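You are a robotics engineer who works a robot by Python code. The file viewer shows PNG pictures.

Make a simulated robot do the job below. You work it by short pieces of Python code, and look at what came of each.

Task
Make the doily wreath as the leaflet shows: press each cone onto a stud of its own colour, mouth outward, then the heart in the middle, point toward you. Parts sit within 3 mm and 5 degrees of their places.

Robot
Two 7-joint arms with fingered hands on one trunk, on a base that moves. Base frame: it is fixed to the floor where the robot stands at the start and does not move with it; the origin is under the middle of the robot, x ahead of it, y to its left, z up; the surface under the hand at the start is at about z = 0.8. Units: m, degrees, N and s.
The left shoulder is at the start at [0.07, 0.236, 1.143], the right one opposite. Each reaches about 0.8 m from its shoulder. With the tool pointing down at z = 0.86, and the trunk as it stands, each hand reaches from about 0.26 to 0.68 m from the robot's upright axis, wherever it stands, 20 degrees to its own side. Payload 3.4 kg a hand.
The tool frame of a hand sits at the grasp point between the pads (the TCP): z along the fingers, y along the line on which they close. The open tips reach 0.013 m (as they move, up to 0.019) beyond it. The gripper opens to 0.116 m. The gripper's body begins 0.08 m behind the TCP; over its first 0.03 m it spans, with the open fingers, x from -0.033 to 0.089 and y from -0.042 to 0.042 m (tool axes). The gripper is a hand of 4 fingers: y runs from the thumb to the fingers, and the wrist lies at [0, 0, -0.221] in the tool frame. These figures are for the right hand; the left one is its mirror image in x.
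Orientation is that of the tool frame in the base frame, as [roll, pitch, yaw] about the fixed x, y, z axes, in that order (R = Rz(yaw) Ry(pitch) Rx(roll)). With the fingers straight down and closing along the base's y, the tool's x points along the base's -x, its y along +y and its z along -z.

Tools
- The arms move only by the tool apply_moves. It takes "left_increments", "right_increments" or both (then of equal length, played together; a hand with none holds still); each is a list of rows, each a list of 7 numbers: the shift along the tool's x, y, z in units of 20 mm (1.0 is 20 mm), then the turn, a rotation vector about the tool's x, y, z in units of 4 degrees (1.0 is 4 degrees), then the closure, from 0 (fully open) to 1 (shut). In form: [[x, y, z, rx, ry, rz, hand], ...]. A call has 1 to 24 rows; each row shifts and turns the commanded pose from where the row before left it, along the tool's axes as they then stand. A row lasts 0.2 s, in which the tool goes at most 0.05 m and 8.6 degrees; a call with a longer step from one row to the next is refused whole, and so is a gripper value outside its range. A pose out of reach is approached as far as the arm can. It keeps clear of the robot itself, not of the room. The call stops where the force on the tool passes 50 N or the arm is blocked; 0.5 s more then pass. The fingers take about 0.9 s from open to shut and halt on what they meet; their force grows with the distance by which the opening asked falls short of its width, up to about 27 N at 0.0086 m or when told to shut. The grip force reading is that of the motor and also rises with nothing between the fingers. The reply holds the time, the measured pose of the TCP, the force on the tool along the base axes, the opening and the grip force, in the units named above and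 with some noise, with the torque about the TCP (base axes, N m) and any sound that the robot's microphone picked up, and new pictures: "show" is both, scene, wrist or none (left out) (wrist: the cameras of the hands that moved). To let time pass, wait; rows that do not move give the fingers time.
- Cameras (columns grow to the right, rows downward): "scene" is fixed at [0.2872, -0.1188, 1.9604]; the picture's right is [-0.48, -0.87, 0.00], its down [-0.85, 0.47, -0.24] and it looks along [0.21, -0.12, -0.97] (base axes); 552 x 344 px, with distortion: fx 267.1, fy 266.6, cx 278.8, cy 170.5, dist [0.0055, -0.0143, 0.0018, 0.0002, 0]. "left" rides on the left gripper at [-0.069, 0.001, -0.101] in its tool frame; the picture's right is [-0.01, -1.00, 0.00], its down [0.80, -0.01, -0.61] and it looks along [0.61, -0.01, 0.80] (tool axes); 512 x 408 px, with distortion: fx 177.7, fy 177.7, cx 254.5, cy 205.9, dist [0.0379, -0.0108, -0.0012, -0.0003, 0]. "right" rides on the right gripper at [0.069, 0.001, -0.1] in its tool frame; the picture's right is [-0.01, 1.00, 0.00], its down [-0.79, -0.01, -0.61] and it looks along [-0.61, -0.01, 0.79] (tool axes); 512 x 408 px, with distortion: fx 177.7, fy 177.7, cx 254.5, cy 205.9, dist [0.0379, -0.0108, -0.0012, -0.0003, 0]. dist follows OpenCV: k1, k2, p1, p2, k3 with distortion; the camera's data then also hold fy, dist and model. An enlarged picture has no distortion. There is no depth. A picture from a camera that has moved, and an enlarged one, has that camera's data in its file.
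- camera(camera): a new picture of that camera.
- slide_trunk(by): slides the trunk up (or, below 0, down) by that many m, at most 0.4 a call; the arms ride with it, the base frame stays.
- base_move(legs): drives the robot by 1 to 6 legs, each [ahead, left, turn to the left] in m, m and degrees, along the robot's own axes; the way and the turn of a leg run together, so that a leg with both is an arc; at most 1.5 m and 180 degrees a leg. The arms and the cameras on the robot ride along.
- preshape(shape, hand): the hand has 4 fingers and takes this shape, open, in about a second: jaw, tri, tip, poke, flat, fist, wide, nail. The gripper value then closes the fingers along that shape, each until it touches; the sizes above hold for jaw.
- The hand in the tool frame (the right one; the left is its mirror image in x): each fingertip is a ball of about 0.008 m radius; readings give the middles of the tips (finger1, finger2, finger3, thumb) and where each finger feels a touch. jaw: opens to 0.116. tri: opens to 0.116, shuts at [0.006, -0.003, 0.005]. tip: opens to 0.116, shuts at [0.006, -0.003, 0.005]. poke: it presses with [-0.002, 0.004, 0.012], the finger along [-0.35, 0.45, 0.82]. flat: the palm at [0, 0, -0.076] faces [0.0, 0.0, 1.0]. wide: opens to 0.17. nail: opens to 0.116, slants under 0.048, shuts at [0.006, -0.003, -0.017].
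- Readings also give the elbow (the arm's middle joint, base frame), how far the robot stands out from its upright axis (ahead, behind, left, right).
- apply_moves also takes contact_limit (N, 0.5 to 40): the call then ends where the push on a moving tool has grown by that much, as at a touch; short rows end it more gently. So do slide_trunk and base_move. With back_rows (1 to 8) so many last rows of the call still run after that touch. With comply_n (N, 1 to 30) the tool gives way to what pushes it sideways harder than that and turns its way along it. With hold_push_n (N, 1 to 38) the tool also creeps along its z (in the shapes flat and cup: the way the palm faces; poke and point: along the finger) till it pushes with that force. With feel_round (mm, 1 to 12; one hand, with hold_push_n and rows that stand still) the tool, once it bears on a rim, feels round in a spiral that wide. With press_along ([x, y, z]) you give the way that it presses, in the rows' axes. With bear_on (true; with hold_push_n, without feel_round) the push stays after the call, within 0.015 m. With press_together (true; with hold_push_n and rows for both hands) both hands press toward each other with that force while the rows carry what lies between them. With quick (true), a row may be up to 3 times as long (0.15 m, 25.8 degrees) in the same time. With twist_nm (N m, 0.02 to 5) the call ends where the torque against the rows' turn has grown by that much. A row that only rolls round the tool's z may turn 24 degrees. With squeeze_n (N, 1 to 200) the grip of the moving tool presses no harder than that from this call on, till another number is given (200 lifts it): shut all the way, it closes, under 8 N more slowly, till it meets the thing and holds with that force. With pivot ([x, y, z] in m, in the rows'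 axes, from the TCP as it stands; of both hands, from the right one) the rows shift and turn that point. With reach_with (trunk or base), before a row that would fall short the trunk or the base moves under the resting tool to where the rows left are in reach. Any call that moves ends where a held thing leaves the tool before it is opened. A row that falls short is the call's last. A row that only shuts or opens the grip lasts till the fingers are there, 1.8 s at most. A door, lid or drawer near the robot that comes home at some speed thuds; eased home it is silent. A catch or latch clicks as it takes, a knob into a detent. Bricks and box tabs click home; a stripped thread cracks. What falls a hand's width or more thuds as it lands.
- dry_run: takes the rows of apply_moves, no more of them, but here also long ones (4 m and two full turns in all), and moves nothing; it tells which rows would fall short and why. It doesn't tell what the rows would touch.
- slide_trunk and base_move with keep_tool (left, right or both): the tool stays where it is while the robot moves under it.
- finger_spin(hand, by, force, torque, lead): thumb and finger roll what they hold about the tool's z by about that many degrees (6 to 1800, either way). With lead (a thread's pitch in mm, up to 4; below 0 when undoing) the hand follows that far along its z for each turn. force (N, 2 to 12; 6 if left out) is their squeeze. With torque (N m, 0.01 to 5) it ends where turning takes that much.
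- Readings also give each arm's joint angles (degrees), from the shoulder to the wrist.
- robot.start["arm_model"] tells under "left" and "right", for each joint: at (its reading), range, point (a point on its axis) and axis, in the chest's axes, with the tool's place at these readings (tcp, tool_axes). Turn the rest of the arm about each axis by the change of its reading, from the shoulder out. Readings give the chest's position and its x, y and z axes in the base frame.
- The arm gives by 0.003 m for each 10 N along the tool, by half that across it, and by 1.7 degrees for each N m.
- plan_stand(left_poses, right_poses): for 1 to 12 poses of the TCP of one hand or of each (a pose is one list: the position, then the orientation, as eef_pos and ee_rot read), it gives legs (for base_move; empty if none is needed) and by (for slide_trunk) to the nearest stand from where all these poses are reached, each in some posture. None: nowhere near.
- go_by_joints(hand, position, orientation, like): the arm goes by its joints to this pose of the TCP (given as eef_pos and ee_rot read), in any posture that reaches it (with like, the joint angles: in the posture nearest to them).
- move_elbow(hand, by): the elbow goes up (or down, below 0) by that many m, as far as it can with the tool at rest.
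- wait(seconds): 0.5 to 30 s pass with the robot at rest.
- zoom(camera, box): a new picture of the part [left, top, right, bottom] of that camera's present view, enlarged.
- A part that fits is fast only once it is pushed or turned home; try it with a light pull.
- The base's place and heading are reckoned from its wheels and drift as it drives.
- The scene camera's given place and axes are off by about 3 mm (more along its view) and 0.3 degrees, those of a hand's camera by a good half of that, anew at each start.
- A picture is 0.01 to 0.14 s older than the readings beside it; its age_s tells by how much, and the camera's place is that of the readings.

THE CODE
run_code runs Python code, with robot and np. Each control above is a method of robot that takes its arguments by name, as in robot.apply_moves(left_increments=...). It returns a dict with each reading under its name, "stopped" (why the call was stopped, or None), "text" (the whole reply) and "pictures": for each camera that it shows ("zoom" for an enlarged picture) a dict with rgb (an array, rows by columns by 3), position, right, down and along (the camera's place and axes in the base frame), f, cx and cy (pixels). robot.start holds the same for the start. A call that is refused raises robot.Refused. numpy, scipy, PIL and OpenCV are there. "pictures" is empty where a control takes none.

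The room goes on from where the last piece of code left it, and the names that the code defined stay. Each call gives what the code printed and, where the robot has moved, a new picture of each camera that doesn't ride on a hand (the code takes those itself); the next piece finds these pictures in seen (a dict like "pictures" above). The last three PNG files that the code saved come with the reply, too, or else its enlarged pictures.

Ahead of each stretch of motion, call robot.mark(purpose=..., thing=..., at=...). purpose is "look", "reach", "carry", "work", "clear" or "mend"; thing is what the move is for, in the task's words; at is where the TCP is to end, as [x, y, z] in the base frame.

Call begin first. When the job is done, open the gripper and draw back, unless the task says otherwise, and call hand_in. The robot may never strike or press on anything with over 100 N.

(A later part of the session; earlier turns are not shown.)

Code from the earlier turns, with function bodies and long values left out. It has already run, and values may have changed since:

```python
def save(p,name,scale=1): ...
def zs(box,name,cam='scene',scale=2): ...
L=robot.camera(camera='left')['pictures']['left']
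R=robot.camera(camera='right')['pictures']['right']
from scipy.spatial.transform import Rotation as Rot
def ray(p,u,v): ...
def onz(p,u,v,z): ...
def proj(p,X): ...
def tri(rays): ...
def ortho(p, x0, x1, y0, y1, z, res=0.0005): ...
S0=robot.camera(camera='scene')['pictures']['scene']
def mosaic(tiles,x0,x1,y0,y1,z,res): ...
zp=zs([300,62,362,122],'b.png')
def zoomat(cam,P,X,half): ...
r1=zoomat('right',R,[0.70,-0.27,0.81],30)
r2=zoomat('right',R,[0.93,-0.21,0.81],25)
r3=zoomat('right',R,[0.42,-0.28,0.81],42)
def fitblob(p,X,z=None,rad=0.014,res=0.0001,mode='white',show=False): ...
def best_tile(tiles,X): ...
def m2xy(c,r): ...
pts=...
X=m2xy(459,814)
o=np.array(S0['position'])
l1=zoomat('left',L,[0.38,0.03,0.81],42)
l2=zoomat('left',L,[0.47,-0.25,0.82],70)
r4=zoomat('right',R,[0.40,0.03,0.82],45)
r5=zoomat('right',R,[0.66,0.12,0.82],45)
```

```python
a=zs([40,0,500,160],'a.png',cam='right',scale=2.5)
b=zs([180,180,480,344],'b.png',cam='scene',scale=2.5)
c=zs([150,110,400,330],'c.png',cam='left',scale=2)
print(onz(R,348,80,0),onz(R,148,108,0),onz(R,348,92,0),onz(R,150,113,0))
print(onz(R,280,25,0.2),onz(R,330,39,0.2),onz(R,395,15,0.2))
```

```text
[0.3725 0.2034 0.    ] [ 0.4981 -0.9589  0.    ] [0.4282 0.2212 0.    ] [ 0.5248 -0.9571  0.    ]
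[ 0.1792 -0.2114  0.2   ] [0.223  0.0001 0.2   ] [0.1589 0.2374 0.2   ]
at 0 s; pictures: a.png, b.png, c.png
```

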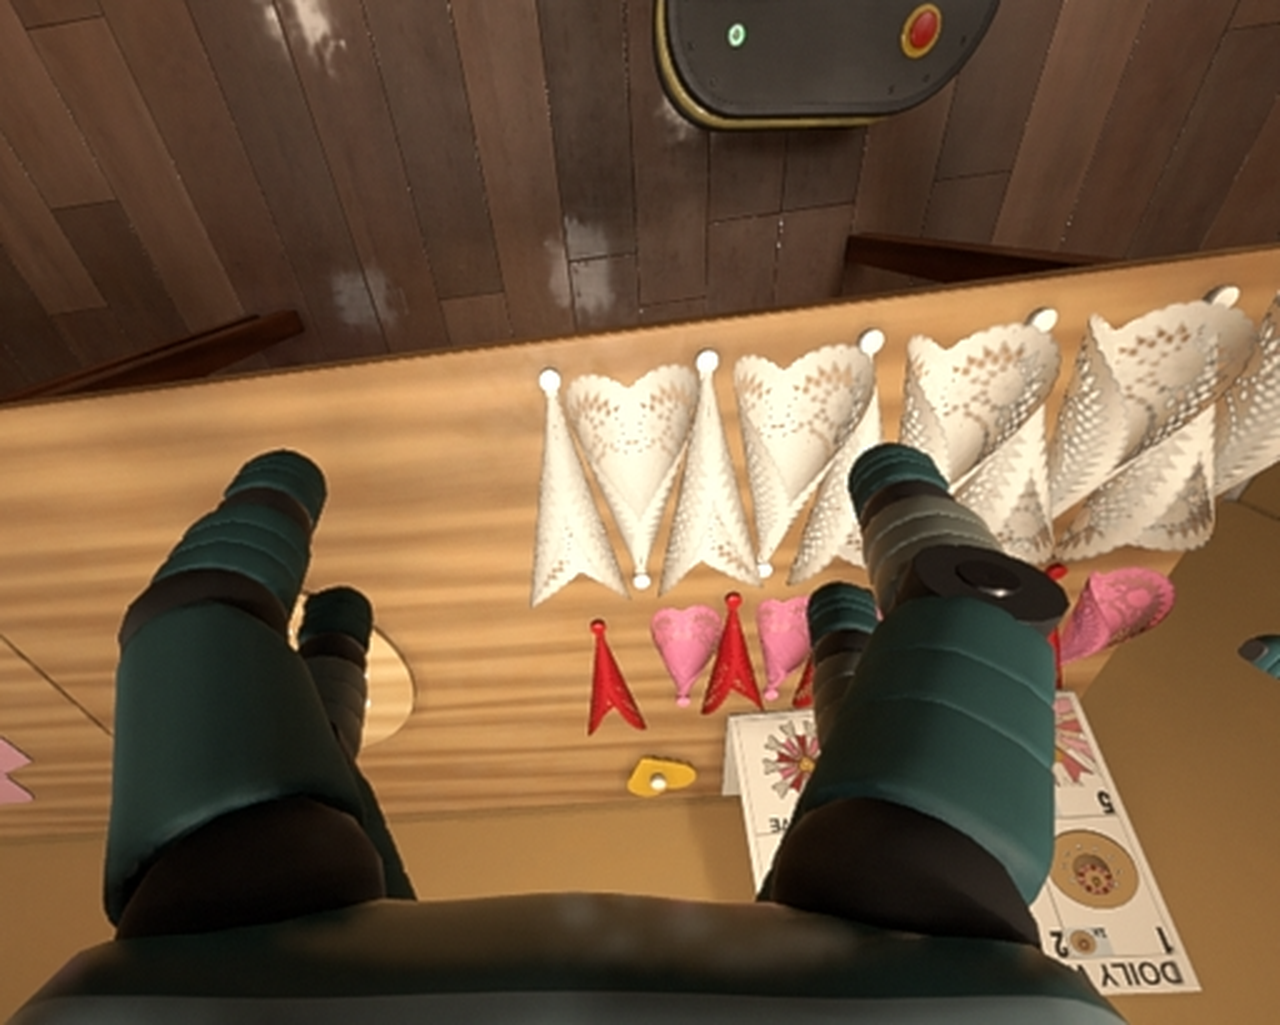

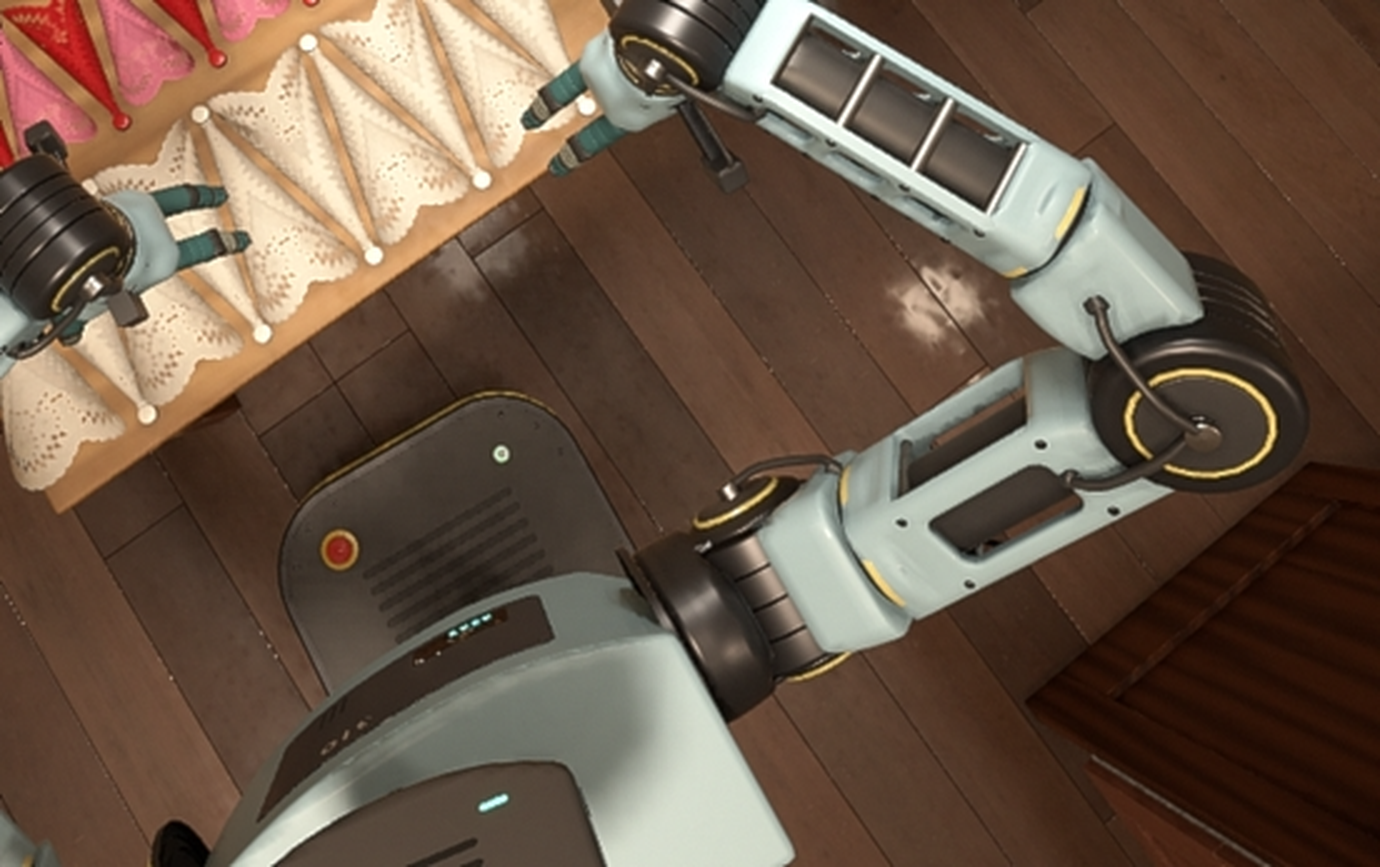

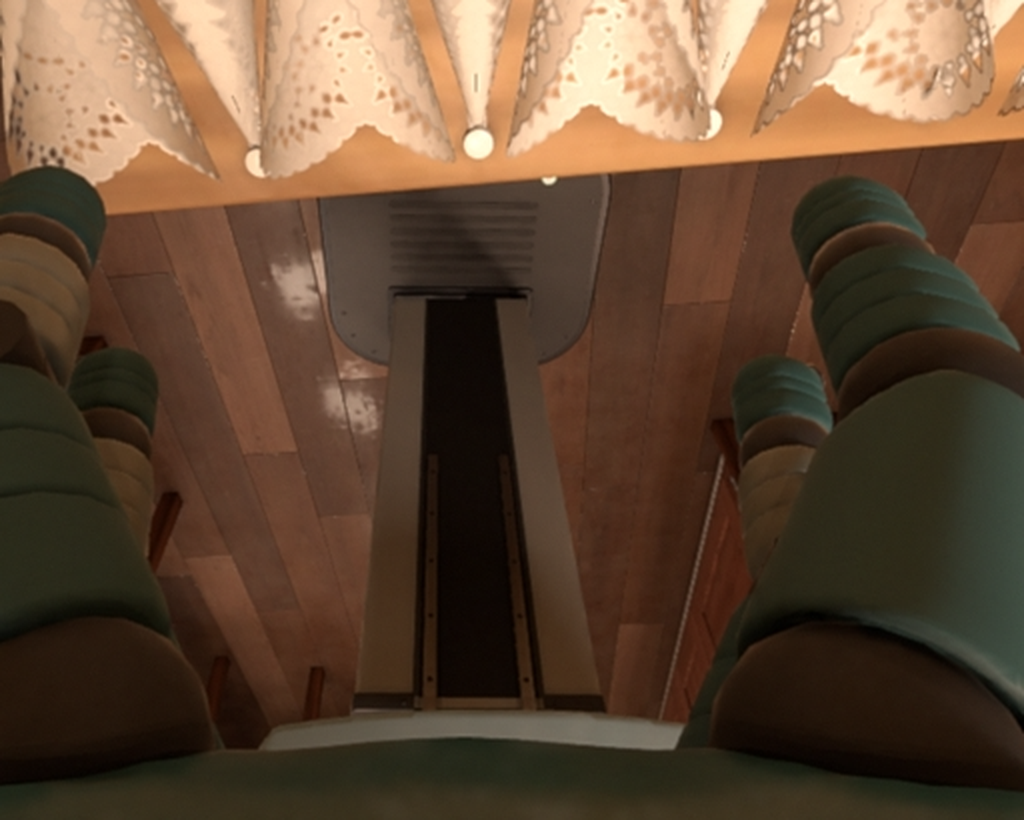

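```python
print('cab foot',onz(S0,403.5,312,0))
for z in (0,0.4,0.8,1.0): print(z,onz(S0,465,272,z),onz(S0,551,290,z),onz(S0,445,343,z))
a=zs([380,230,552,344],'a.png',cam='scene',scale=2)
AM=robot.start['arm_model']
def fk(side,q):
    m=AM[side]; Rm=np.eye(3); t=np.zeros(3); pts=[]; axes=[]
    for i in range(7):
        a=np.array(m['axis'][i]); a=a/np.linalg.norm(a); p=np.array(m['point'][i])
        pts.append(Rm@p+t); axes.append(Rm@a)
        Ri=Rot.from_rotvec(a*np.radians(q[i]-m['at'][i])).as_matrix()
        t=Rm@(p-Ri@p)+t; Rm=Rm@Ri
    return Rm@np.array(m['tcp'])+t, Rm@np.array(m['tool_axes']).T, np.array(pts), np.array(axes)
for s in ('left','right'):
    p,Rm,pts,ax=fk(s,AM[s]['at']); print(p+robot.start['chest position'],robot.start[s+'_eef_pos']); print(np.linalg.norm(pts[3]-pts[1]),np.linalg.norm(pts[5]-pts[3]))
    p,Rm,pts,ax=fk(s,np.zeros(7)); print(p,Rm,pts,ax,sep='\n')
import inspect
print([m for m in dir(robot) if not m.startswith('_')])
```

```text
cab foot [-0.5393 -0.6124  0.    ]
0 [-0.5401 -1.1321  0.    ] [-0.9339 -1.5875  0.    ] [-0.8251 -0.743  -0.    ]
0.4 [-0.3713 -0.9253  0.4   ] [-0.6848 -1.2878  0.4   ] [-0.5981 -0.6156  0.4   ]
0.8 [-0.2025 -0.7186  0.8   ] [-0.4356 -0.9882  0.8   ] [-0.3712 -0.4883  0.8   ]
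1.0 [-0.1181 -0.6152  1.    ] [-0.311  -0.8383  1.    ] [-0.2577 -0.4246  1.    ]
[0.4457 0.037  1.0758] [0.4481, 0.0377, 1.0747]
0.2750763348599803 0.30486339563811193
[ 0.0692  0.2364 -0.7985]
[[ 0.0002  1.      0.0027]
 [ 1.     -0.0002 -0.0009]
 [-0.0009  0.0027 -1.    ]]
[[ 0.0672  0.1703  0.0001]
 [ 0.0672  0.2372  0.    ]
 [ 0.0674  0.2371 -0.082 ]
 [ 0.0965  0.2369 -0.2735]
 [ 0.0681  0.2367 -0.3707]
 [ 0.0686  0.2366 -0.5771]
 [ 0.0688  0.2365 -0.6321]]
[[ 0.     -1.      0.001 ]
 [ 1.     -0.0001  0.0025]
 [-0.0025  0.001   1.    ]
 [-0.0001 -1.      0.001 ]
 [-0.0026  0.001   1.    ]
 [-0.0002 -1.      0.001 ]
 [-0.0027  0.0009  1.    ]]
[ 0.3764 -0.3176  1.1275] [0.3786, -0.3186, 1.1259]
0.27496648886728 0.3048166170011077
[ 0.0693 -0.2357 -0.7978]
[[ 0.0001  1.      0.0024]
 [ 1.     -0.     -0.001 ]
 [-0.001   0.0024 -1.    ]]
[[ 0.0672 -0.1681  0.0004]
 [ 0.0672 -0.235   0.0005]
 [ 0.0674 -0.235  -0.0815]
 [ 0.0966 -0.2352 -0.2729]
 [ 0.0682 -0.2353 -0.37  ]
 [ 0.0687 -0.2355 -0.5764]
 [ 0.0689 -0.2355 -0.6314]]
[[ 0.     -1.      0.001 ]
 [-1.     -0.     -0.0024]
 [ 0.0025 -0.0009 -1.    ]
 [-0.     -1.      0.0009]
 [ 0.0024 -0.0009 -1.    ]
 [-0.     -1.      0.0009]
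 [ 0.0024 -0.001  -1.    ]]
['Refused', 'start']
at 0 s; pictures: a.png
```

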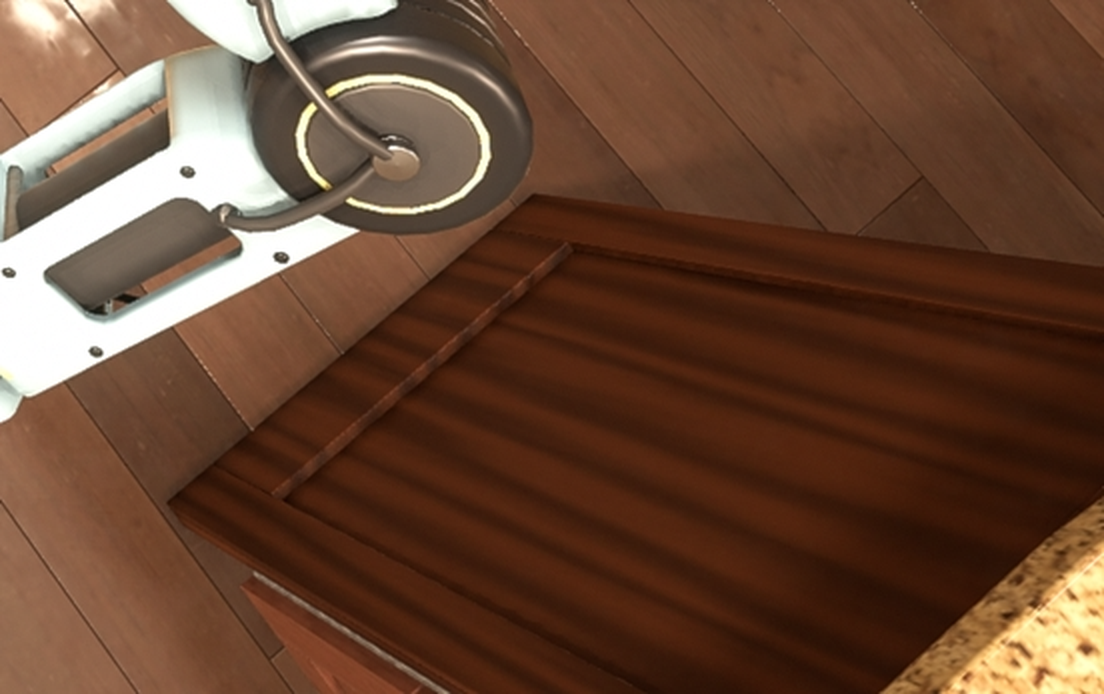

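```python
import time
robot.mark(purpose='reach',thing='white cone',at=[0.42,-0.35,0.81])
r=robot.preshape(shape='tip',hand='right'); print(r['text'])
R1=robot.camera(camera='right')['pictures']['right']; save(R1,'a.png',2)
b=zs([280,150,360,215],'b.png')
```

```text
time: 0.9
left_eef_pos: [0.4485, 0.0379, 1.0748]
left_ee_rot: [179.9, -0.1, -180.0]
left_contact_force: [0.2, 0.1, -0.5]
left_ft_torque: [0.0, -0.01, -0.01]
left_finger_gap: 0.1159
left_grip_force: 0.1
left_shape: jaw
left_fingertips: [[-0.0187, 0.0659, 0.0046], [0.0197, 0.0664, 0.0052], [0.0183, -0.0655, 0.0044], [-0.0189, -0.0663, 0.0057]]
left_joint angles: [104.0, 20.6, -79.9, 89.3, -76.7, 104.9, -18.4]
left_elbow: [0.3295, 0.3029, 1.2129]
right_eef_pos: [0.3782, -0.3186, 1.1262]
right_ee_rot: [179.9, -0.1, 180.0]
right_contact_force: [-0.1, -0.3, -1.4]
right_ft_torque: [0.01, -0.01, -0.01]
right_finger_gap: 0.1159
right_grip_force: 0.1
right_shape: tip
right_fingertips: [[0.0189, 0.0665, 0.0053], [-0.0194, 0.0657, 0.0051], [-0.0189, -0.0663, 0.0049], [0.0195, -0.0664, 0.005]]
right_joint angles: [-0.5, 129.0, 20.0, 110.6, -47.1, 91.1, 118.4]
right_elbow: [0.0969, -0.4445, 1.3242]
trunk travel left (down, up): [-0.65, 0.29]
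robot x, y, heading: [-0.0031, 0.0017, 0.2]
stands out: [0.544, 0.263, 0.37, 0.521]
chest position: [0.0034, -0.0019, 1.1429]
chest axes: [[1.0, 0.0, -0.0024], [0.0, 1.0, 0.001], [0.0024, -0.001, 1.0]]
at 1 s; pictures: scene, a.png, b.png
```

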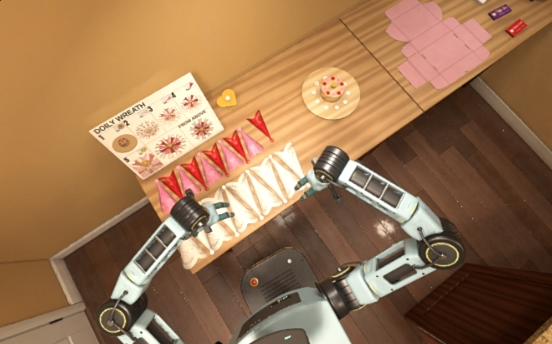

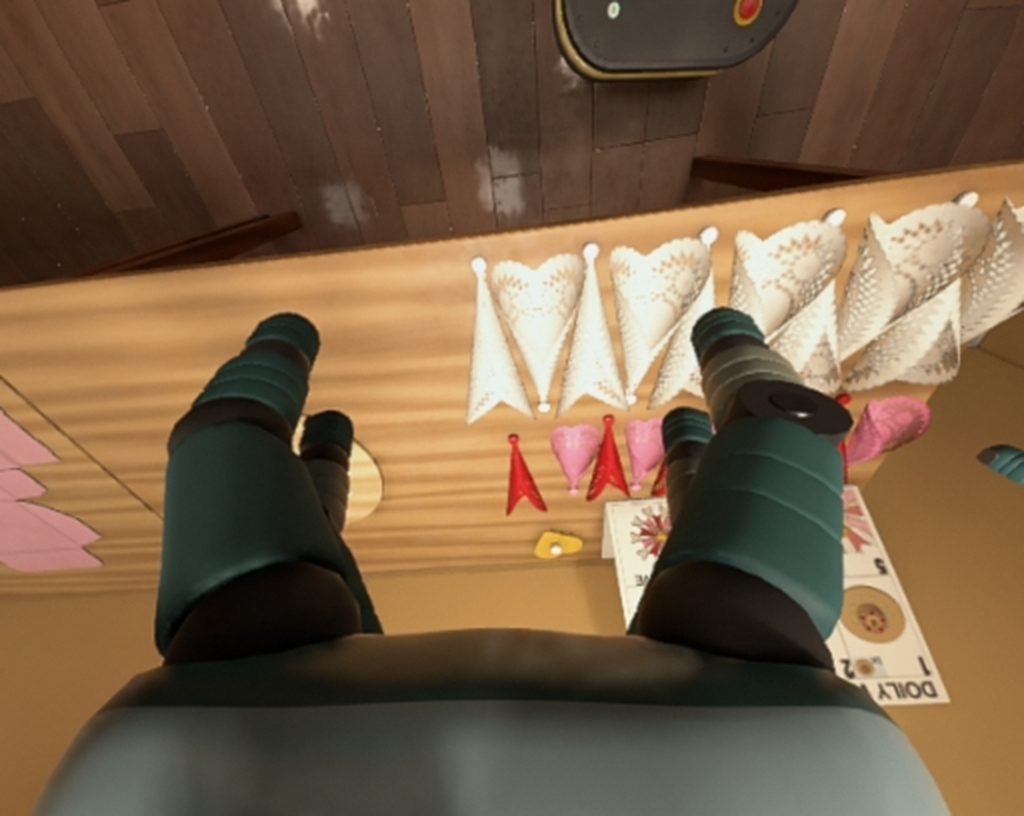

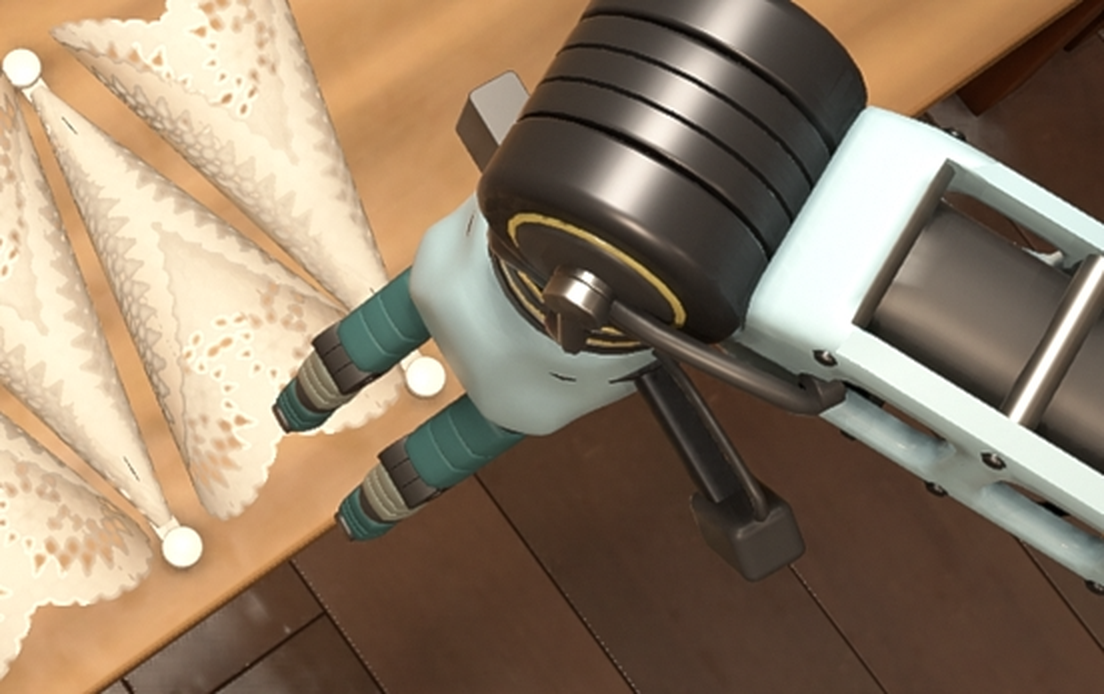

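```python
ST={'last':r}
def Rof(rpy): return Rot.from_euler('xyz',rpy,degrees=True).as_matrix()
def Rdown(yaw): return Rof([180,0,yaw])
def pose(side='right',rr=None):
    rr=rr or ST['last']; return np.array(rr[side+'_eef_pos'],float),Rof(rr[side+'_ee_rot'])
def yawof(Rm): return np.degrees(np.arctan2(Rm[1,0],Rm[0,0]))
def wrap(a): return (a+180)%360-180
def rows_from(p0,R0,poses,grips):
    rows=[];p=p0;Rm=R0
    for (pn,Rn),g in zip(poses,grips):
        d=Rm.T@(pn-p)/0.02; w=np.degrees(Rot.from_matrix(Rm.T@Rn).as_rotvec())/4
        rows.append([*map(float,d),*map(float,w),float(g)]); p,Rm=pn,Rn
    return rows
def ease(n,a=0.25):
    t=(np.arange(n)+0.5)/n; v=np.minimum(1,np.minimum(t,1-t)/a+0.15); s=np.cumsum(v); return s/s[-1]
def bez(P,t):
    P=[np.array(p,float) for p in P]
    while len(P)>1: P=[(1-t)*a+t*b for a,b in zip(P[:-1],P[1:])]
    return P[0]
def plan(p0,R0,p1,R1,g0,g1,via=(),dyaw=None,vmax=0.04,wmax=8.2,nmin=2,rspan=(0,1),gspan=(0,1)):
    """curve from p0 to p1 (via: bezier handles); turn dyaw about the vertical plus what is left"""
    if dyaw is None: dyaw=wrap(yawof(R1)-yawof(R0))
    Rz=lambda a:Rot.from_euler('z',a,degrees=True).as_matrix()
    rest=Rot.from_matrix((Rz(dyaw)@R0).T@R1).as_rotvec()
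    ts=np.linspace(0,1,401); C=np.array([bez([p0,*via,p1],t) for t in ts])
    f=np.clip((ts-rspan[0])/(rspan[1]-rspan[0]),0,1)
    ang=np.hypot(dyaw,np.degrees(np.linalg.norm(rest)))
    cost=np.maximum(np.linalg.norm(np.diff(C,axis=0),axis=1)/vmax,np.diff(f)*ang/wmax)+1e-9
    cum=np.r_[0,np.cumsum(cost)]
    n=max(nmin,int(np.ceil(cum[-1])))
    while True:
        s=ease(n,min(0.3,1.6/n))
        if np.max(np.diff(np.r_[0,s]))*cum[-1]<=1.02: break
        n+=1
    tt=np.interp(s*cum[-1],cum,ts); poses=[];gr=[]
    for t in tt:
        ff=np.interp(t,ts,f)
        poses.append((bez([p0,*via,p1],t),Rz(dyaw*ff)@R0@Rot.from_rotvec(rest*ff).as_matrix()))
        gr.append(g0+(g1-g0)*np.clip((t-gspan[0])/(gspan[1]-gspan[0]),0,1))
    return poses,gr
G={'right':0.0,'left':0.0}
def brief(r,side='right'):
    print('t',r['time'],'pos',r[side+'_eef_pos'],'rot',r[side+'_ee_rot'],'F',r[side+'_contact_force'],'gap',r[side+'_finger_gap'],'gf',r[side+'_grip_force'],'q',r[side+'_joint angles'],'stop',r['stopped'])
    known=('time','left_','right_','trunk travel','robot x','stands out','chest')
    for ln in r['text'].split('\n'):
        if not ln.startswith(known) or 'touch' in ln: print('   >',ln)
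def run_rows(rows,side='right',**kw):
    for i in range(0,len(rows),24):
        r=robot.apply_moves(**{side+'_increments':rows[i:i+24]},**kw); ST['last']=r
        G[side]=rows[i:i+24][-1][6]
        if r['stopped']: break
    brief(r,side); return r
def goto(p1,R1,g=None,side='right',via=(),dyaw=None,vmax=0.04,nmin=2,rspan=(0,1),gspan=(0,1),dry=False,**kw):
    p0,R0=pose(side); g=G[side] if g is None else g
    poses,gr=plan(p0,R0,np.array(p1,float),R1,G[side],g,via,dyaw,vmax,nmin=nmin,rspan=rspan,gspan=gspan)
    rows=rows_from(p0,R0,poses,gr)
    if dry: return robot.dry_run(**{side+'_increments':rows[:24]})
    return run_rows(rows,side,**kw)
def cam(c='right'): return robot.camera(camera=c)['pictures'][c]
robot.mark(purpose='reach',thing='white cone',at=[0.42,-0.35,1.0])
r=goto([0.41,-0.345,1.0],Rdown(180),g=0.77,vmax=0.03,nmin=5)
print(r['text'])
R2=cam(); save(R2,'a.png',2)
b=zs([280,150,360,215],'b.png')
```

```text
t 3.4 pos [0.4099, -0.3439, 0.9998] rot [180.0, 0.0, 179.9] F [0.6, -0.3, -0.1] gap 0.0267 gf 0.1 q [-12.5, 125.2, 11.4, 114.5, -59.5, 73.5, 117.5] stop None
   > right joints allow a turn about the tool's z of: [70.0, -290.0]
time: 3.4
left_eef_pos: [0.4484, 0.0379, 1.0748]
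left_ee_rot: [179.9, -0.1, -180.0]
left_contact_force: [-0.1, -0.2, -0.7]
left_ft_torque: [-0.02, -0.03, -0.02]
left_finger_gap: 0.1159
left_grip_force: 0.0
left_shape: jaw
left_fingertips: [[-0.0187, 0.0659, 0.0046], [0.0197, 0.0664, 0.0052], [0.0183, -0.0655, 0.0044], [-0.0189, -0.0663, 0.0057]]
left_joint angles: [104.0, 20.6, -79.9, 89.4, -76.7, 104.9, -18.4]
left_elbow: [0.328, 0.3055, 1.2131]
right_eef_pos: [0.4099, -0.3439, 0.9998]
right_ee_rot: [180.0, 0.0, 179.9]
right_contact_force: [0.6, -0.3, -0.1]
right_ft_torque: [-0.01, 0.02, -0.02]
right_finger_gap: 0.0267
right_grip_force: 0.1
right_shape: tip
right_fingertips: [[0.0189, 0.0206, 0.0057], [-0.0191, 0.0214, 0.0045], [-0.0194, -0.0206, 0.0044], [0.0197, -0.0208, 0.0042]]
right_joint angles: [-12.5, 125.2, 11.4, 114.5, -59.5, 73.5, 117.5]
right_elbow: [0.1317, -0.4545, 1.2942]
right joints allow a turn about the tool's z of: [70.0, -290.0]
trunk travel left (down, up): [-0.65, 0.29]
robot x, y, heading: [-0.0031, 0.0017, 0.2]
stands out: [0.544, 0.263, 0.37, 0.534]
chest position: [0.0035, -0.002, 1.1429]
chest axes: [[1.0, 0.0, -0.0025], [0.0, 1.0, 0.001], [0.0025, -0.001, 1.0]]
at 3 s; pictures: scene, a.png, b.png
```

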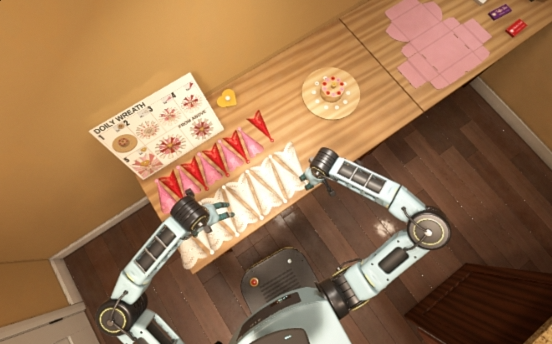

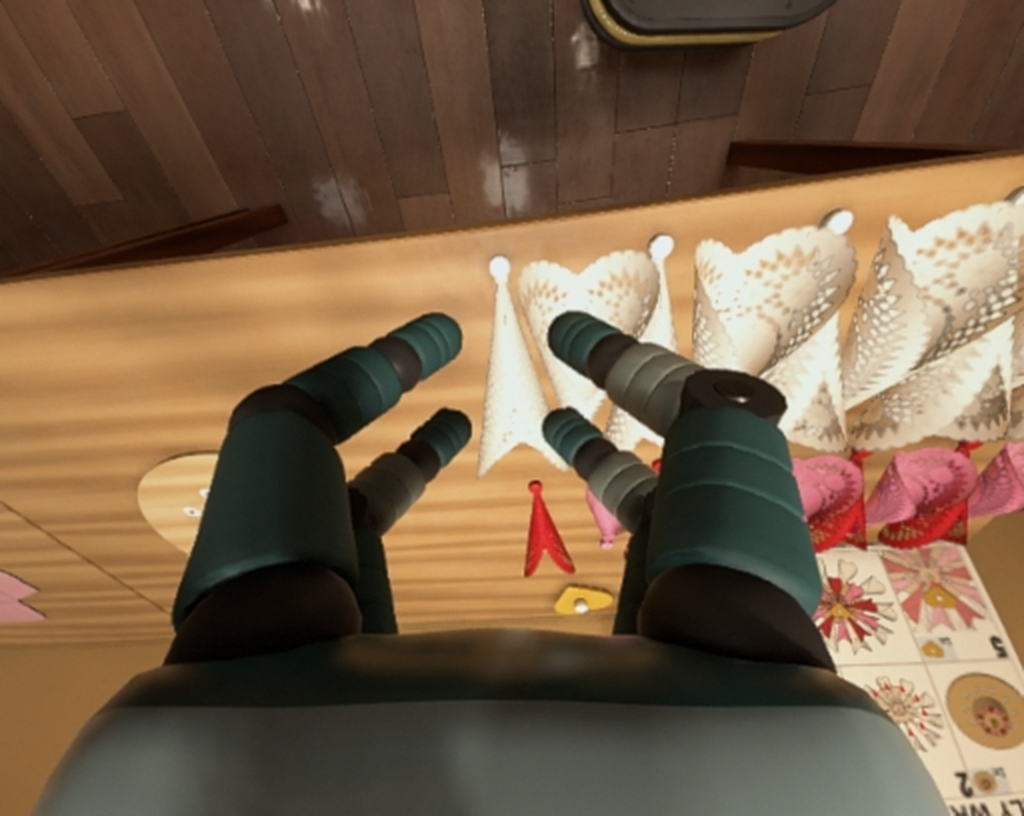

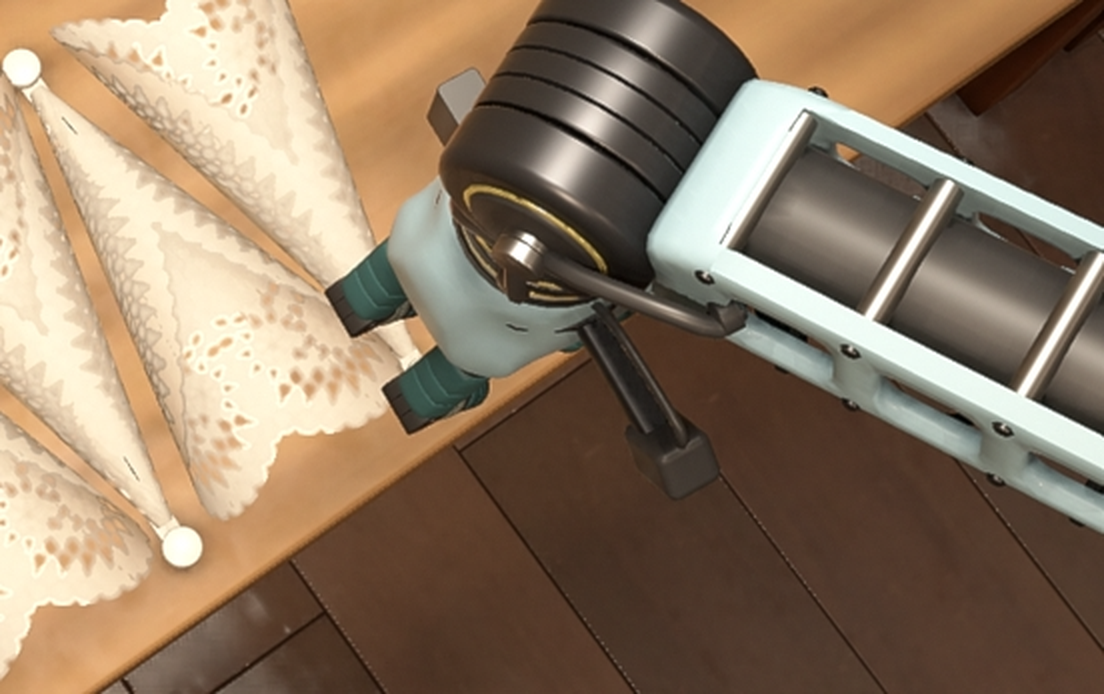

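```python
print({k:(v if k!='rgb' else v.shape) for k,v in R2.items()})
z20=zoomat('right',R2,[0.42,-0.35,0.81],42); save(z20,'a.png',2)
z21=zoomat('right',R2,[0.66,-0.31,0.81],42); save(z21,'b.png',2)
z22=zoomat('right',R2,[0.41,-0.225,0.81],42); save(z22,'c.png',2)
z23=zoomat('right',R2,[0.95,-0.21,0.81],42)
```

```text
{'position': array([ 0.34  , -0.3415,  1.1016]), 'right': array([ 0.0091,  0.9999, -0.0008]), 'down': array([ 0.7941, -0.0067,  0.6078]), 'along': array([ 0.6078, -0.0062, -0.7941]), 'f': 177.7, 'cx': 254.5, 'cy': 205.9, 'fy': 177.7, 'dist': array([ 0.0379, -0.0108, -0.0012, -0.0003,  0.    ]), 'model': 'radial', 'age_s': 0.02, 'rgb': (408, 512, 3)}
at 3 s; pictures: a.png, b.png, c.png
```

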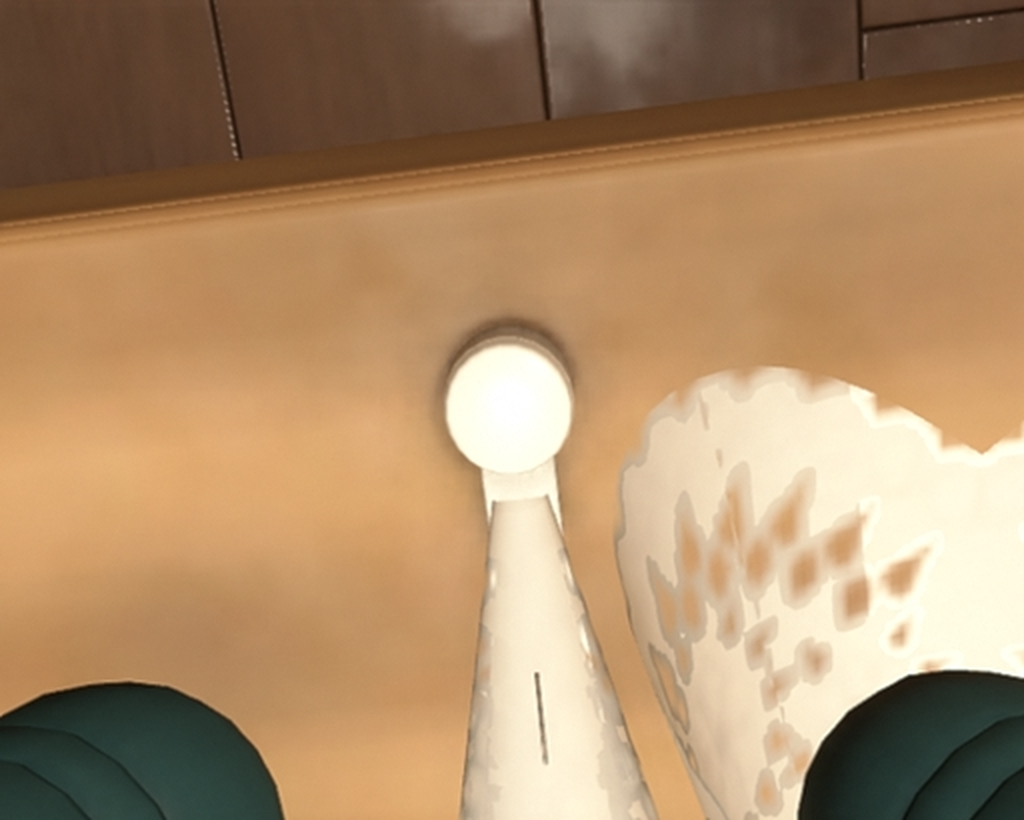

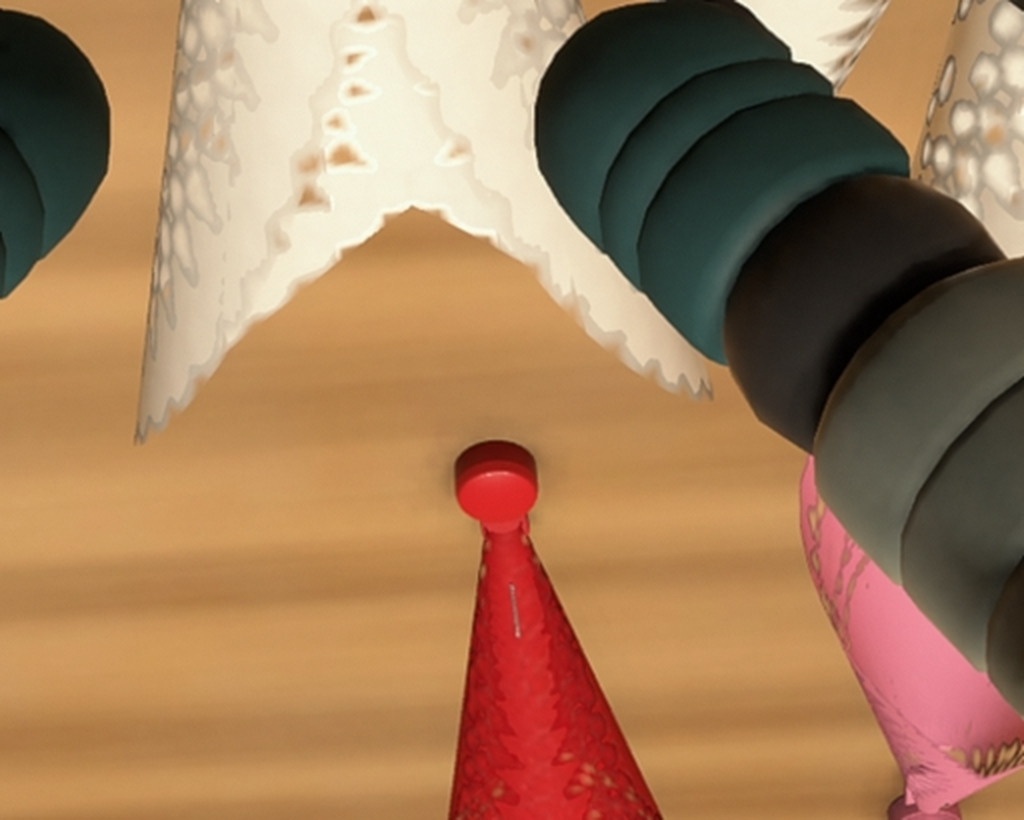

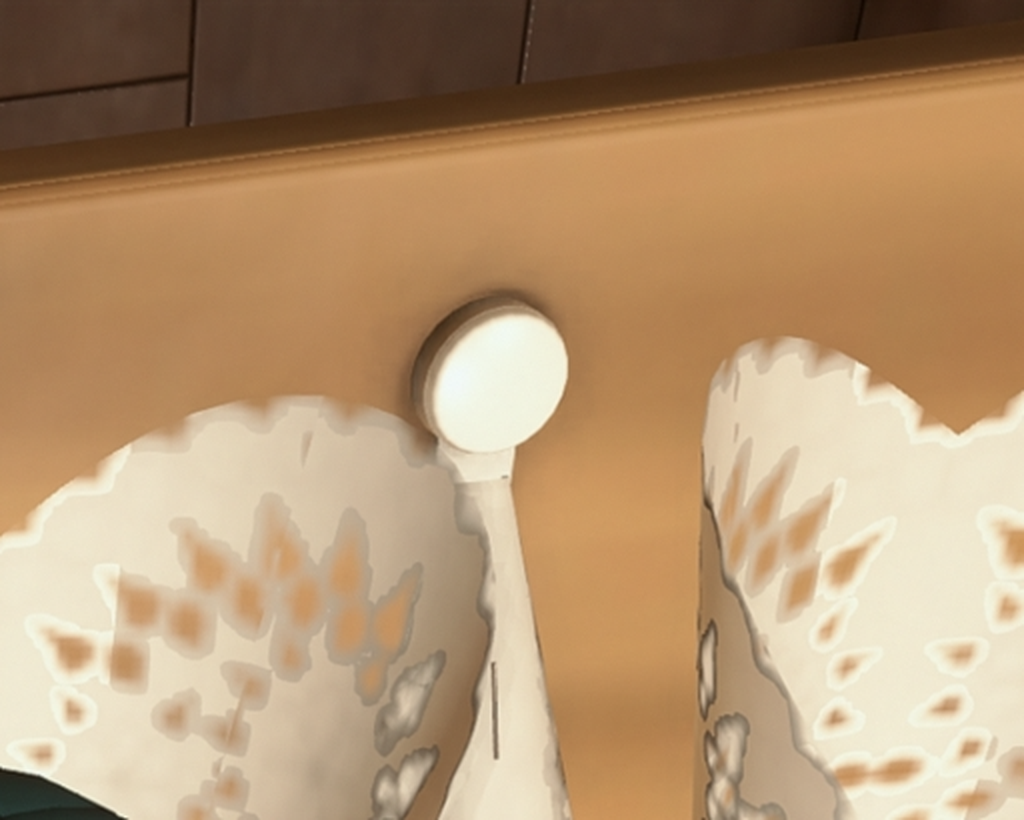

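```python
def ry(p,u,v,s=2): return ray(p,(u+0.5)/s-0.5,(v+0.5)/s-0.5)
def T(*obs):
    X,e=tri([ry(*o) for o in obs]); return X,np.round(np.array(e)*1000,2)
print('w0 top',T((r3,129,413),(z20,509,409)))
print('w2 top',T((r3,808,331),(z22,500,381)))
print('red top',T((r1,285,342),(z21,496,495)))
print('staple0 a',T((r3,152,602),(z20,537,673)),'b',T((r3,160,667),(z20,546,764)))
print('staple2 a',T((r3,815,526),(z22,493,662)),'b',T((r3,820,594),(z22,497,759)))
print('red staple',T((r1,305,448),(z21,512,585)),T((r1,311,507),(z21,518,637)))
print('notch w0',T((r1,182,3),(z21,411,205)))
print('lobe w0',T((r1,482,168),(z21,711,398)))
print('notch w1',T((r3,469,449),(z20,980,455)))
```

```text
w0 top (array([ 0.4195, -0.3498,  0.8149]), array([0.24, 0.24]))
w2 top (array([ 0.4071, -0.2284,  0.8132]), array([0.4, 0.4]))
red top (array([ 0.6834, -0.3126,  0.8103]), array([0.25, 0.25]))
staple0 a (array([ 0.4518, -0.3469,  0.8211]), array([0.33, 0.33])) b (array([ 0.463 , -0.3458,  0.8249]), array([0.25, 0.25]))
staple2 a (array([ 0.4384, -0.2248,  0.8226]), array([0.41, 0.41])) b (array([ 0.4491, -0.2234,  0.8279]), array([0.42, 0.42]))
red staple (array([ 0.7046, -0.309 ,  0.8161]), array([0.31, 0.31])) (array([ 0.7142, -0.3078,  0.8219]), array([0.42, 0.42]))
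notch w0 (array([ 0.6162, -0.3303,  0.7971]), array([0.2, 0.2]))
lobe w0 (array([ 0.6086, -0.282 ,  0.8533]), array([0.06, 0.06]))
notch w1 (array([ 0.4297, -0.2873,  0.8026]), array([0.48, 0.48]))
at 3 s; pictures: none, as the robot has not moved
```

```python
from scipy.optimize import least_squares
ZB=0.811
o=np.array(S0['position'])
corr=[(m2xy(982,760),onz(z20,254.25,204.25,ZB)),(m2xy(808,777),onz(z22,249.75,190.25,ZB)),(m2xy(928,386),onz(z21,247.75,247.25,ZB)),
      (m2xy(777,211),onz(r1,398.25,390.25,ZB)),(m2xy(866,478),onz(r1,273.25,28.75,ZB)),(m2xy(459,814),onz(l1,300.5,188.25,ZB))]
for a_,b_ in corr: print(a_,b_,(b_-a_)*1000)
def res(x):
    Rr=Rot.from_rotvec(x[:3]).as_matrix(); out=[]
    for a_,b_ in corr:
        d=Rr@(a_-o); oo=o+x[3:]; out+=list(((oo+d*(ZB-oo[2])/d[2])-b_)[:2]/0.001)
    return np.r_[out,x[:3]/0.005,x[3:]/0.003]
xs=least_squares(res,np.zeros(6)).x; print(xs,res(xs))
SC={'R':Rot.from_rotvec(xs[:3]).as_matrix(),'t':xs[3:]}
def fixs(p):
    q=dict(p)
    for k in('right','down','along'): q[k]=SC['R']@np.array(p[k])
    q['position']=np.array(p['position'])+SC['t']; return q
zpf=fixs(zp)
wh=[(390,247),(354,349),(394,454),(494.5,522),(618,524.5),(714.5,460.5),(747.5,356.5),(484.5,185.5)]
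co=[(573,190),(512.5,206),(476,252),(477.5,310),(517,357.5),(580,377),(641,359.5),(677,313),(674.5,256),(634.5,208)]
def circ(P):
    A=np.c_[2*P[:,:2],np.ones(len(P))]; s=np.linalg.lstsq(A,(P[:,:2]**2).sum(1),rcond=None)[0]; return s[:2],np.sqrt(s[2]+s[:2]@s[:2])
def oz(p,u,v,z,s=2): return onz(p,(u+0.5)/s-0.5,(v+0.5)/s-0.5,z)
for z in (0.808,0.812):
    P=np.array([oz(zpf,*q,z) for q in wh]); c,rr=circ(P); print(z,c,rr,np.degrees(np.arctan2(P[:,1]-c[1],P[:,0]-c[0]))%36)
for z in (0.86,0.87,0.88):
    P=np.array([oz(zpf,*q,z) for q in co]); c,rr=circ(P); print(z,c,rr,np.degrees(np.arctan2(P[:,1]-c[1],P[:,0]-c[0]))%36)
for z in (0.89,0.90,0.91): print(z,oz(zpf,586,257,z))
print('tier r',circ(np.array([oz(zpf,*q,0.87) for q in [(442,283),(711,290),(580,404),(570,166)]])))
print('plate r',circ(np.array([oz(zpf,*q,0.81) for q in [(218,345),(885,378),(560,662),(535,61)]])))
```

```text
[ 0.418  -0.3374  0.81  ] [ 0.4204 -0.3499  0.811 ] [  2.3635 -12.4971   1.    ]
[ 0.4061 -0.2156  0.81  ] [ 0.4072 -0.2276  0.811 ] [  1.1117 -12.0093   1.    ]
[ 0.6798 -0.2996  0.81  ] [ 0.6823 -0.3125  0.811 ] [  2.5304 -12.8932   1.    ]
[ 0.8023 -0.1939  0.81  ] [ 0.806  -0.2068  0.811 ] [  3.7038 -12.9442   1.    ]
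[ 0.6154 -0.2562  0.81  ] [ 0.6185 -0.268   0.811 ] [  3.1048 -11.8135   1.    ]
[0.3802 0.0287 0.81  ] [0.3863 0.0149 0.811 ] [  6.0885 -13.8111   1.    ]
[-0.0077 -0.0025 -0.0037  0.0007 -0.0027 -0.0015] [ 0.4091  0.4833  2.0199  0.0774  0.4084 -0.1767 -0.6045 -0.5559 -0.1424 -0.9561 -2.1724  1.4298 -1.5475 -0.5088 -0.7487  0.2456 -0.9054 -0.5045]
0.808 [ 0.7599 -0.6799] 0.08247873833571717 [23.7965 23.8898 23.8357 23.7241 23.6219 23.5836 23.6852 23.9643]
0.812 [ 0.7582 -0.678 ] 0.08219207672668895 [23.7965 23.8898 23.8357 23.7241 23.6219 23.5836 23.6852 23.9643]
0.86 [ 0.7603 -0.6802] 0.04219652181544821 [5.682  5.5588 5.8451 6.117  5.8868 5.9956 5.8708 5.9348 5.5673 6.0698]
0.87 [ 0.756  -0.6751] 0.04181252833806536 [5.682  5.5588 5.8451 6.117  5.8868 5.9956 5.8708 5.9348 5.5673 6.0698]
0.88 [ 0.7517 -0.6701] 0.041428534860679045 [5.682  5.5588 5.8451 6.117  5.8868 5.9956 5.8708 5.9348 5.5673 6.0698]
0.89 [ 0.7551 -0.6743  0.89  ]
0.9 [ 0.7507 -0.6692  0.9   ]
0.91 [ 0.7463 -0.664   0.91  ]
tier r (array([ 0.7555, -0.6749]), np.float64(0.05345558960398011))
plate r (array([ 0.7586, -0.6788]), np.float64(0.1397079354468247))
at 3 s; pictures: none, as the robot has not moved
```

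```python
C0=np.array([0.759,-0.679]); TH=5.8
def Rz(a): return Rot.from_euler('z',a,degrees=True).as_matrix()
def dirv(a): return np.array([np.cos(np.radians(a)),np.sin(np.radians(a)),0.])
def uv2w(u,v,z=0.): return np.r_[C0,0]+Rz(TH)@np.array([u,v,z])
def w2uv(X): return Rz(-TH)@(np.array([X[0]-C0[0],X[1]-C0[1],X[2] if len(X)>2 else 0]))
def sfix(c,r_,z=ZB):
    d=SC['R']@(m2xy(c,r_)-o); oo=o+SC['t']; return oo+d*(z-oo[2])/d[2]
WB=[sfix(*q) for q in [(982,760),(866,478),(808,777),(691,496),(634,796),(516,514),(459,814),(342,532),(285,832),(168,550)]]
PB=[sfix(*q) for q in [(777,211),(624,226),(471,242),(318,258),(164,273)]]
RB=[sfix(*q) for q in [(928,386),(723,438),(571,454),(418,470),(265,486)]]
for n,l in (('W',WB),('P',PB),('R',RB)):
    for X in l: print(n,X,w2uv(X))
def drytest(stand,X,yaw,z):
    # stand (u,v,h) in table frame; emulate in the present base pose
    b=uv2w(stand[0],stand[1]); h=stand[2]+TH
    loc=Rz(-h)@(np.array([X[0],X[1],z])-b); y=yaw-h
    bx,by,bh=ST['last']['robot x, y, heading']
    tgt=Rz(bh)@loc+np.array([bx,by,0]); y+=bh
    p0,R0=pose(); dy=y-(yawof(R0)%360)
    poses=[(p0+(tgt-p0)*t,Rz(dy*t)@R0) for t in np.linspace(0,1,7)[1:]]
    return loc,robot.dry_run(right_increments=rows_from(p0,R0,poses,[0.77]*6))
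loc,d=drytest((-0.55,0.33,20),WB[0]+0.019*dirv(5.8),365.8,0.815); print(loc,d)
loc,d=drytest((-0.55,0.33,20),uv2w(0.096,-0.031),365.8-18,0.825); print(loc,d['text'])
```

```text
W [ 0.4208 -0.3494  0.811 ] [-0.3032  0.3621  0.811 ]
W [ 0.6184 -0.269   0.811 ] [-0.0985  0.4221  0.811 ]
W [ 0.4092 -0.2275  0.811 ] [-0.3024  0.4845  0.811 ]
W [ 0.606  -0.1465  0.811 ] [-0.0984  0.5453  0.811 ]
W [ 0.3963 -0.1059  0.811 ] [-0.3029  0.6069  0.811 ]
W [ 0.5936 -0.0242  0.811 ] [-0.0984  0.6682  0.811 ]
W [0.3841 0.0163 0.811 ] [-0.3027  0.7296  0.811 ]
W [0.5812 0.0972 0.811 ] [-0.0984  0.7902  0.811 ]
W [0.3719 0.1376 0.811 ] [-0.3026  0.8515  0.811 ]
W [0.5689 0.2184 0.811 ] [-0.0985  0.912   0.811 ]
P [ 0.8054 -0.2074  0.811 ] [0.0938 0.4645 0.811 ]
P [ 0.7949 -0.1003  0.811 ] [0.0942 0.5721 0.811 ]
P [0.7838 0.0066 0.811 ] [0.0939 0.6796 0.811 ]
P [0.7726 0.1133 0.811 ] [0.0936 0.7869 0.811 ]
P [0.7622 0.2206 0.811 ] [0.0941 0.8947 0.811 ]
R [ 0.6827 -0.3127  0.811 ] [-0.0389  0.3722  0.811 ]
R [ 0.6465 -0.169   0.811 ] [-0.0604  0.5188  0.811 ]
R [ 0.6355 -0.0627  0.811 ] [-0.0606  0.6256  0.811 ]
R [0.6244 0.0441 0.811 ] [-0.0608  0.733   0.811 ]
R [0.6134 0.1508 0.811 ] [-0.061   0.8402  0.811 ]
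[ 0.2608 -0.0608  0.815 ] {'stopped': None, 'text': 'right hand would fall short: row 6 (row 6: joint 1, 2 at its end (1 is at the shoulder); short by 0.062 m and 26.0 degrees; another posture of the arm reaches the last pose; with reach_with the robot looks for a place from which the rows are in reach)\nright fingertips at the last pose, as now bent (base frame): [[0.268, -0.084, 0.81], [0.232, -0.072, 0.81], [0.247, -0.032, 0.809], [0.282, -0.045, 0.811]]', 'right hand would fall short': 'row 6 (row 6: joint 1, 2 at its end (1 is at the shoulder); short by 0.062 m and 26.0 degrees; another posture of the arm reaches the last pose; with reach_with the robot looks for a place from which the rows are in reach)', 'right fingertips at the last pose, as now bent (base frame)': [[0.268, -0.084, 0.81], [0.232, -0.072, 0.81], [0.247, -0.032, 0.809], [0.282, -0.045, 0.811]], 'pictures': {}}
[ 0.4836 -0.5602  0.825 ] every row is in reach
right fingertips at the last pose, as now bent (base frame): [[0.485, -0.585, 0.821], [0.455, -0.562, 0.821], [0.48, -0.528, 0.821], [0.51, -0.552, 0.822]]
at 3 s; pictures: scene
```

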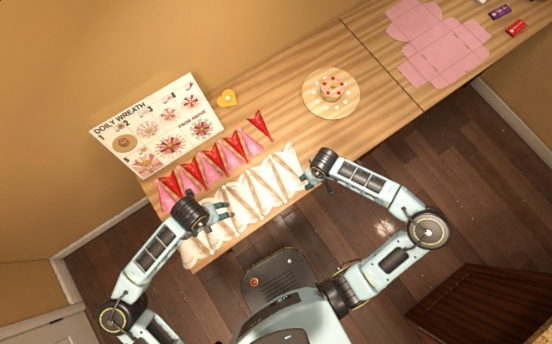

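```python
def dryloc(loc,yaw,n=8):
    p0,R0=pose(); dy=yaw-(yawof(R0)%360); tgt=np.array(loc,float)
    poses=[(p0+(tgt-p0)*t,Rz(dy*t)@R0) for t in np.linspace(0,1,n+1)[1:]]
    return robot.dry_run(right_increments=rows_from(p0,R0,poses,[0.77]*n))['text'].split('\n')[0]
ys=np.arange(0.3,-0.81,-0.1)
print('     ',' '.join(f'{y:4.1f}' for y in ys))
for x in np.arange(0.65,0.19,-0.05):
    s=''
    for y in ys:
        t=dryloc([x,y,0.82],270)
        s+='   o ' if t.startswith('every') else ('   a ' if 'another posture of the arm reaches' in t else '   . ')
    print(f'{x:4.2f} ',s)
```

```text
0.3  0.2  0.1 -0.0 -0.1 -0.2 -0.3 -0.4 -0.5 -0.6 -0.7 -0.8
0.65     .    .    .    .    .    .    .    .    .    .    .    . 
0.60     .    .    .    .    a    a    a    a    .    .    .    . 
0.55     .    .    .    a    a    a    a    o    a    .    .    . 
0.50     .    .    .    .    a    a    o    o    o    a    .    . 
0.45     .    .    .    .    a    o    o    o    o    o    .    . 
0.40     .    .    .    a    a    o    o    o    o    o    a    . 
0.35     .    .    a    a    a    o    o    o    o    o    o    . 
0.30     .    .    a    a    a    o    o    o    o    o    o    . 
0.25     .    .    a    a    a    .    .    o    o    o    o    . 
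0.20     .    .    a    a    .    .    .    .    o    o    o    .
at 3 s; pictures: scene
```

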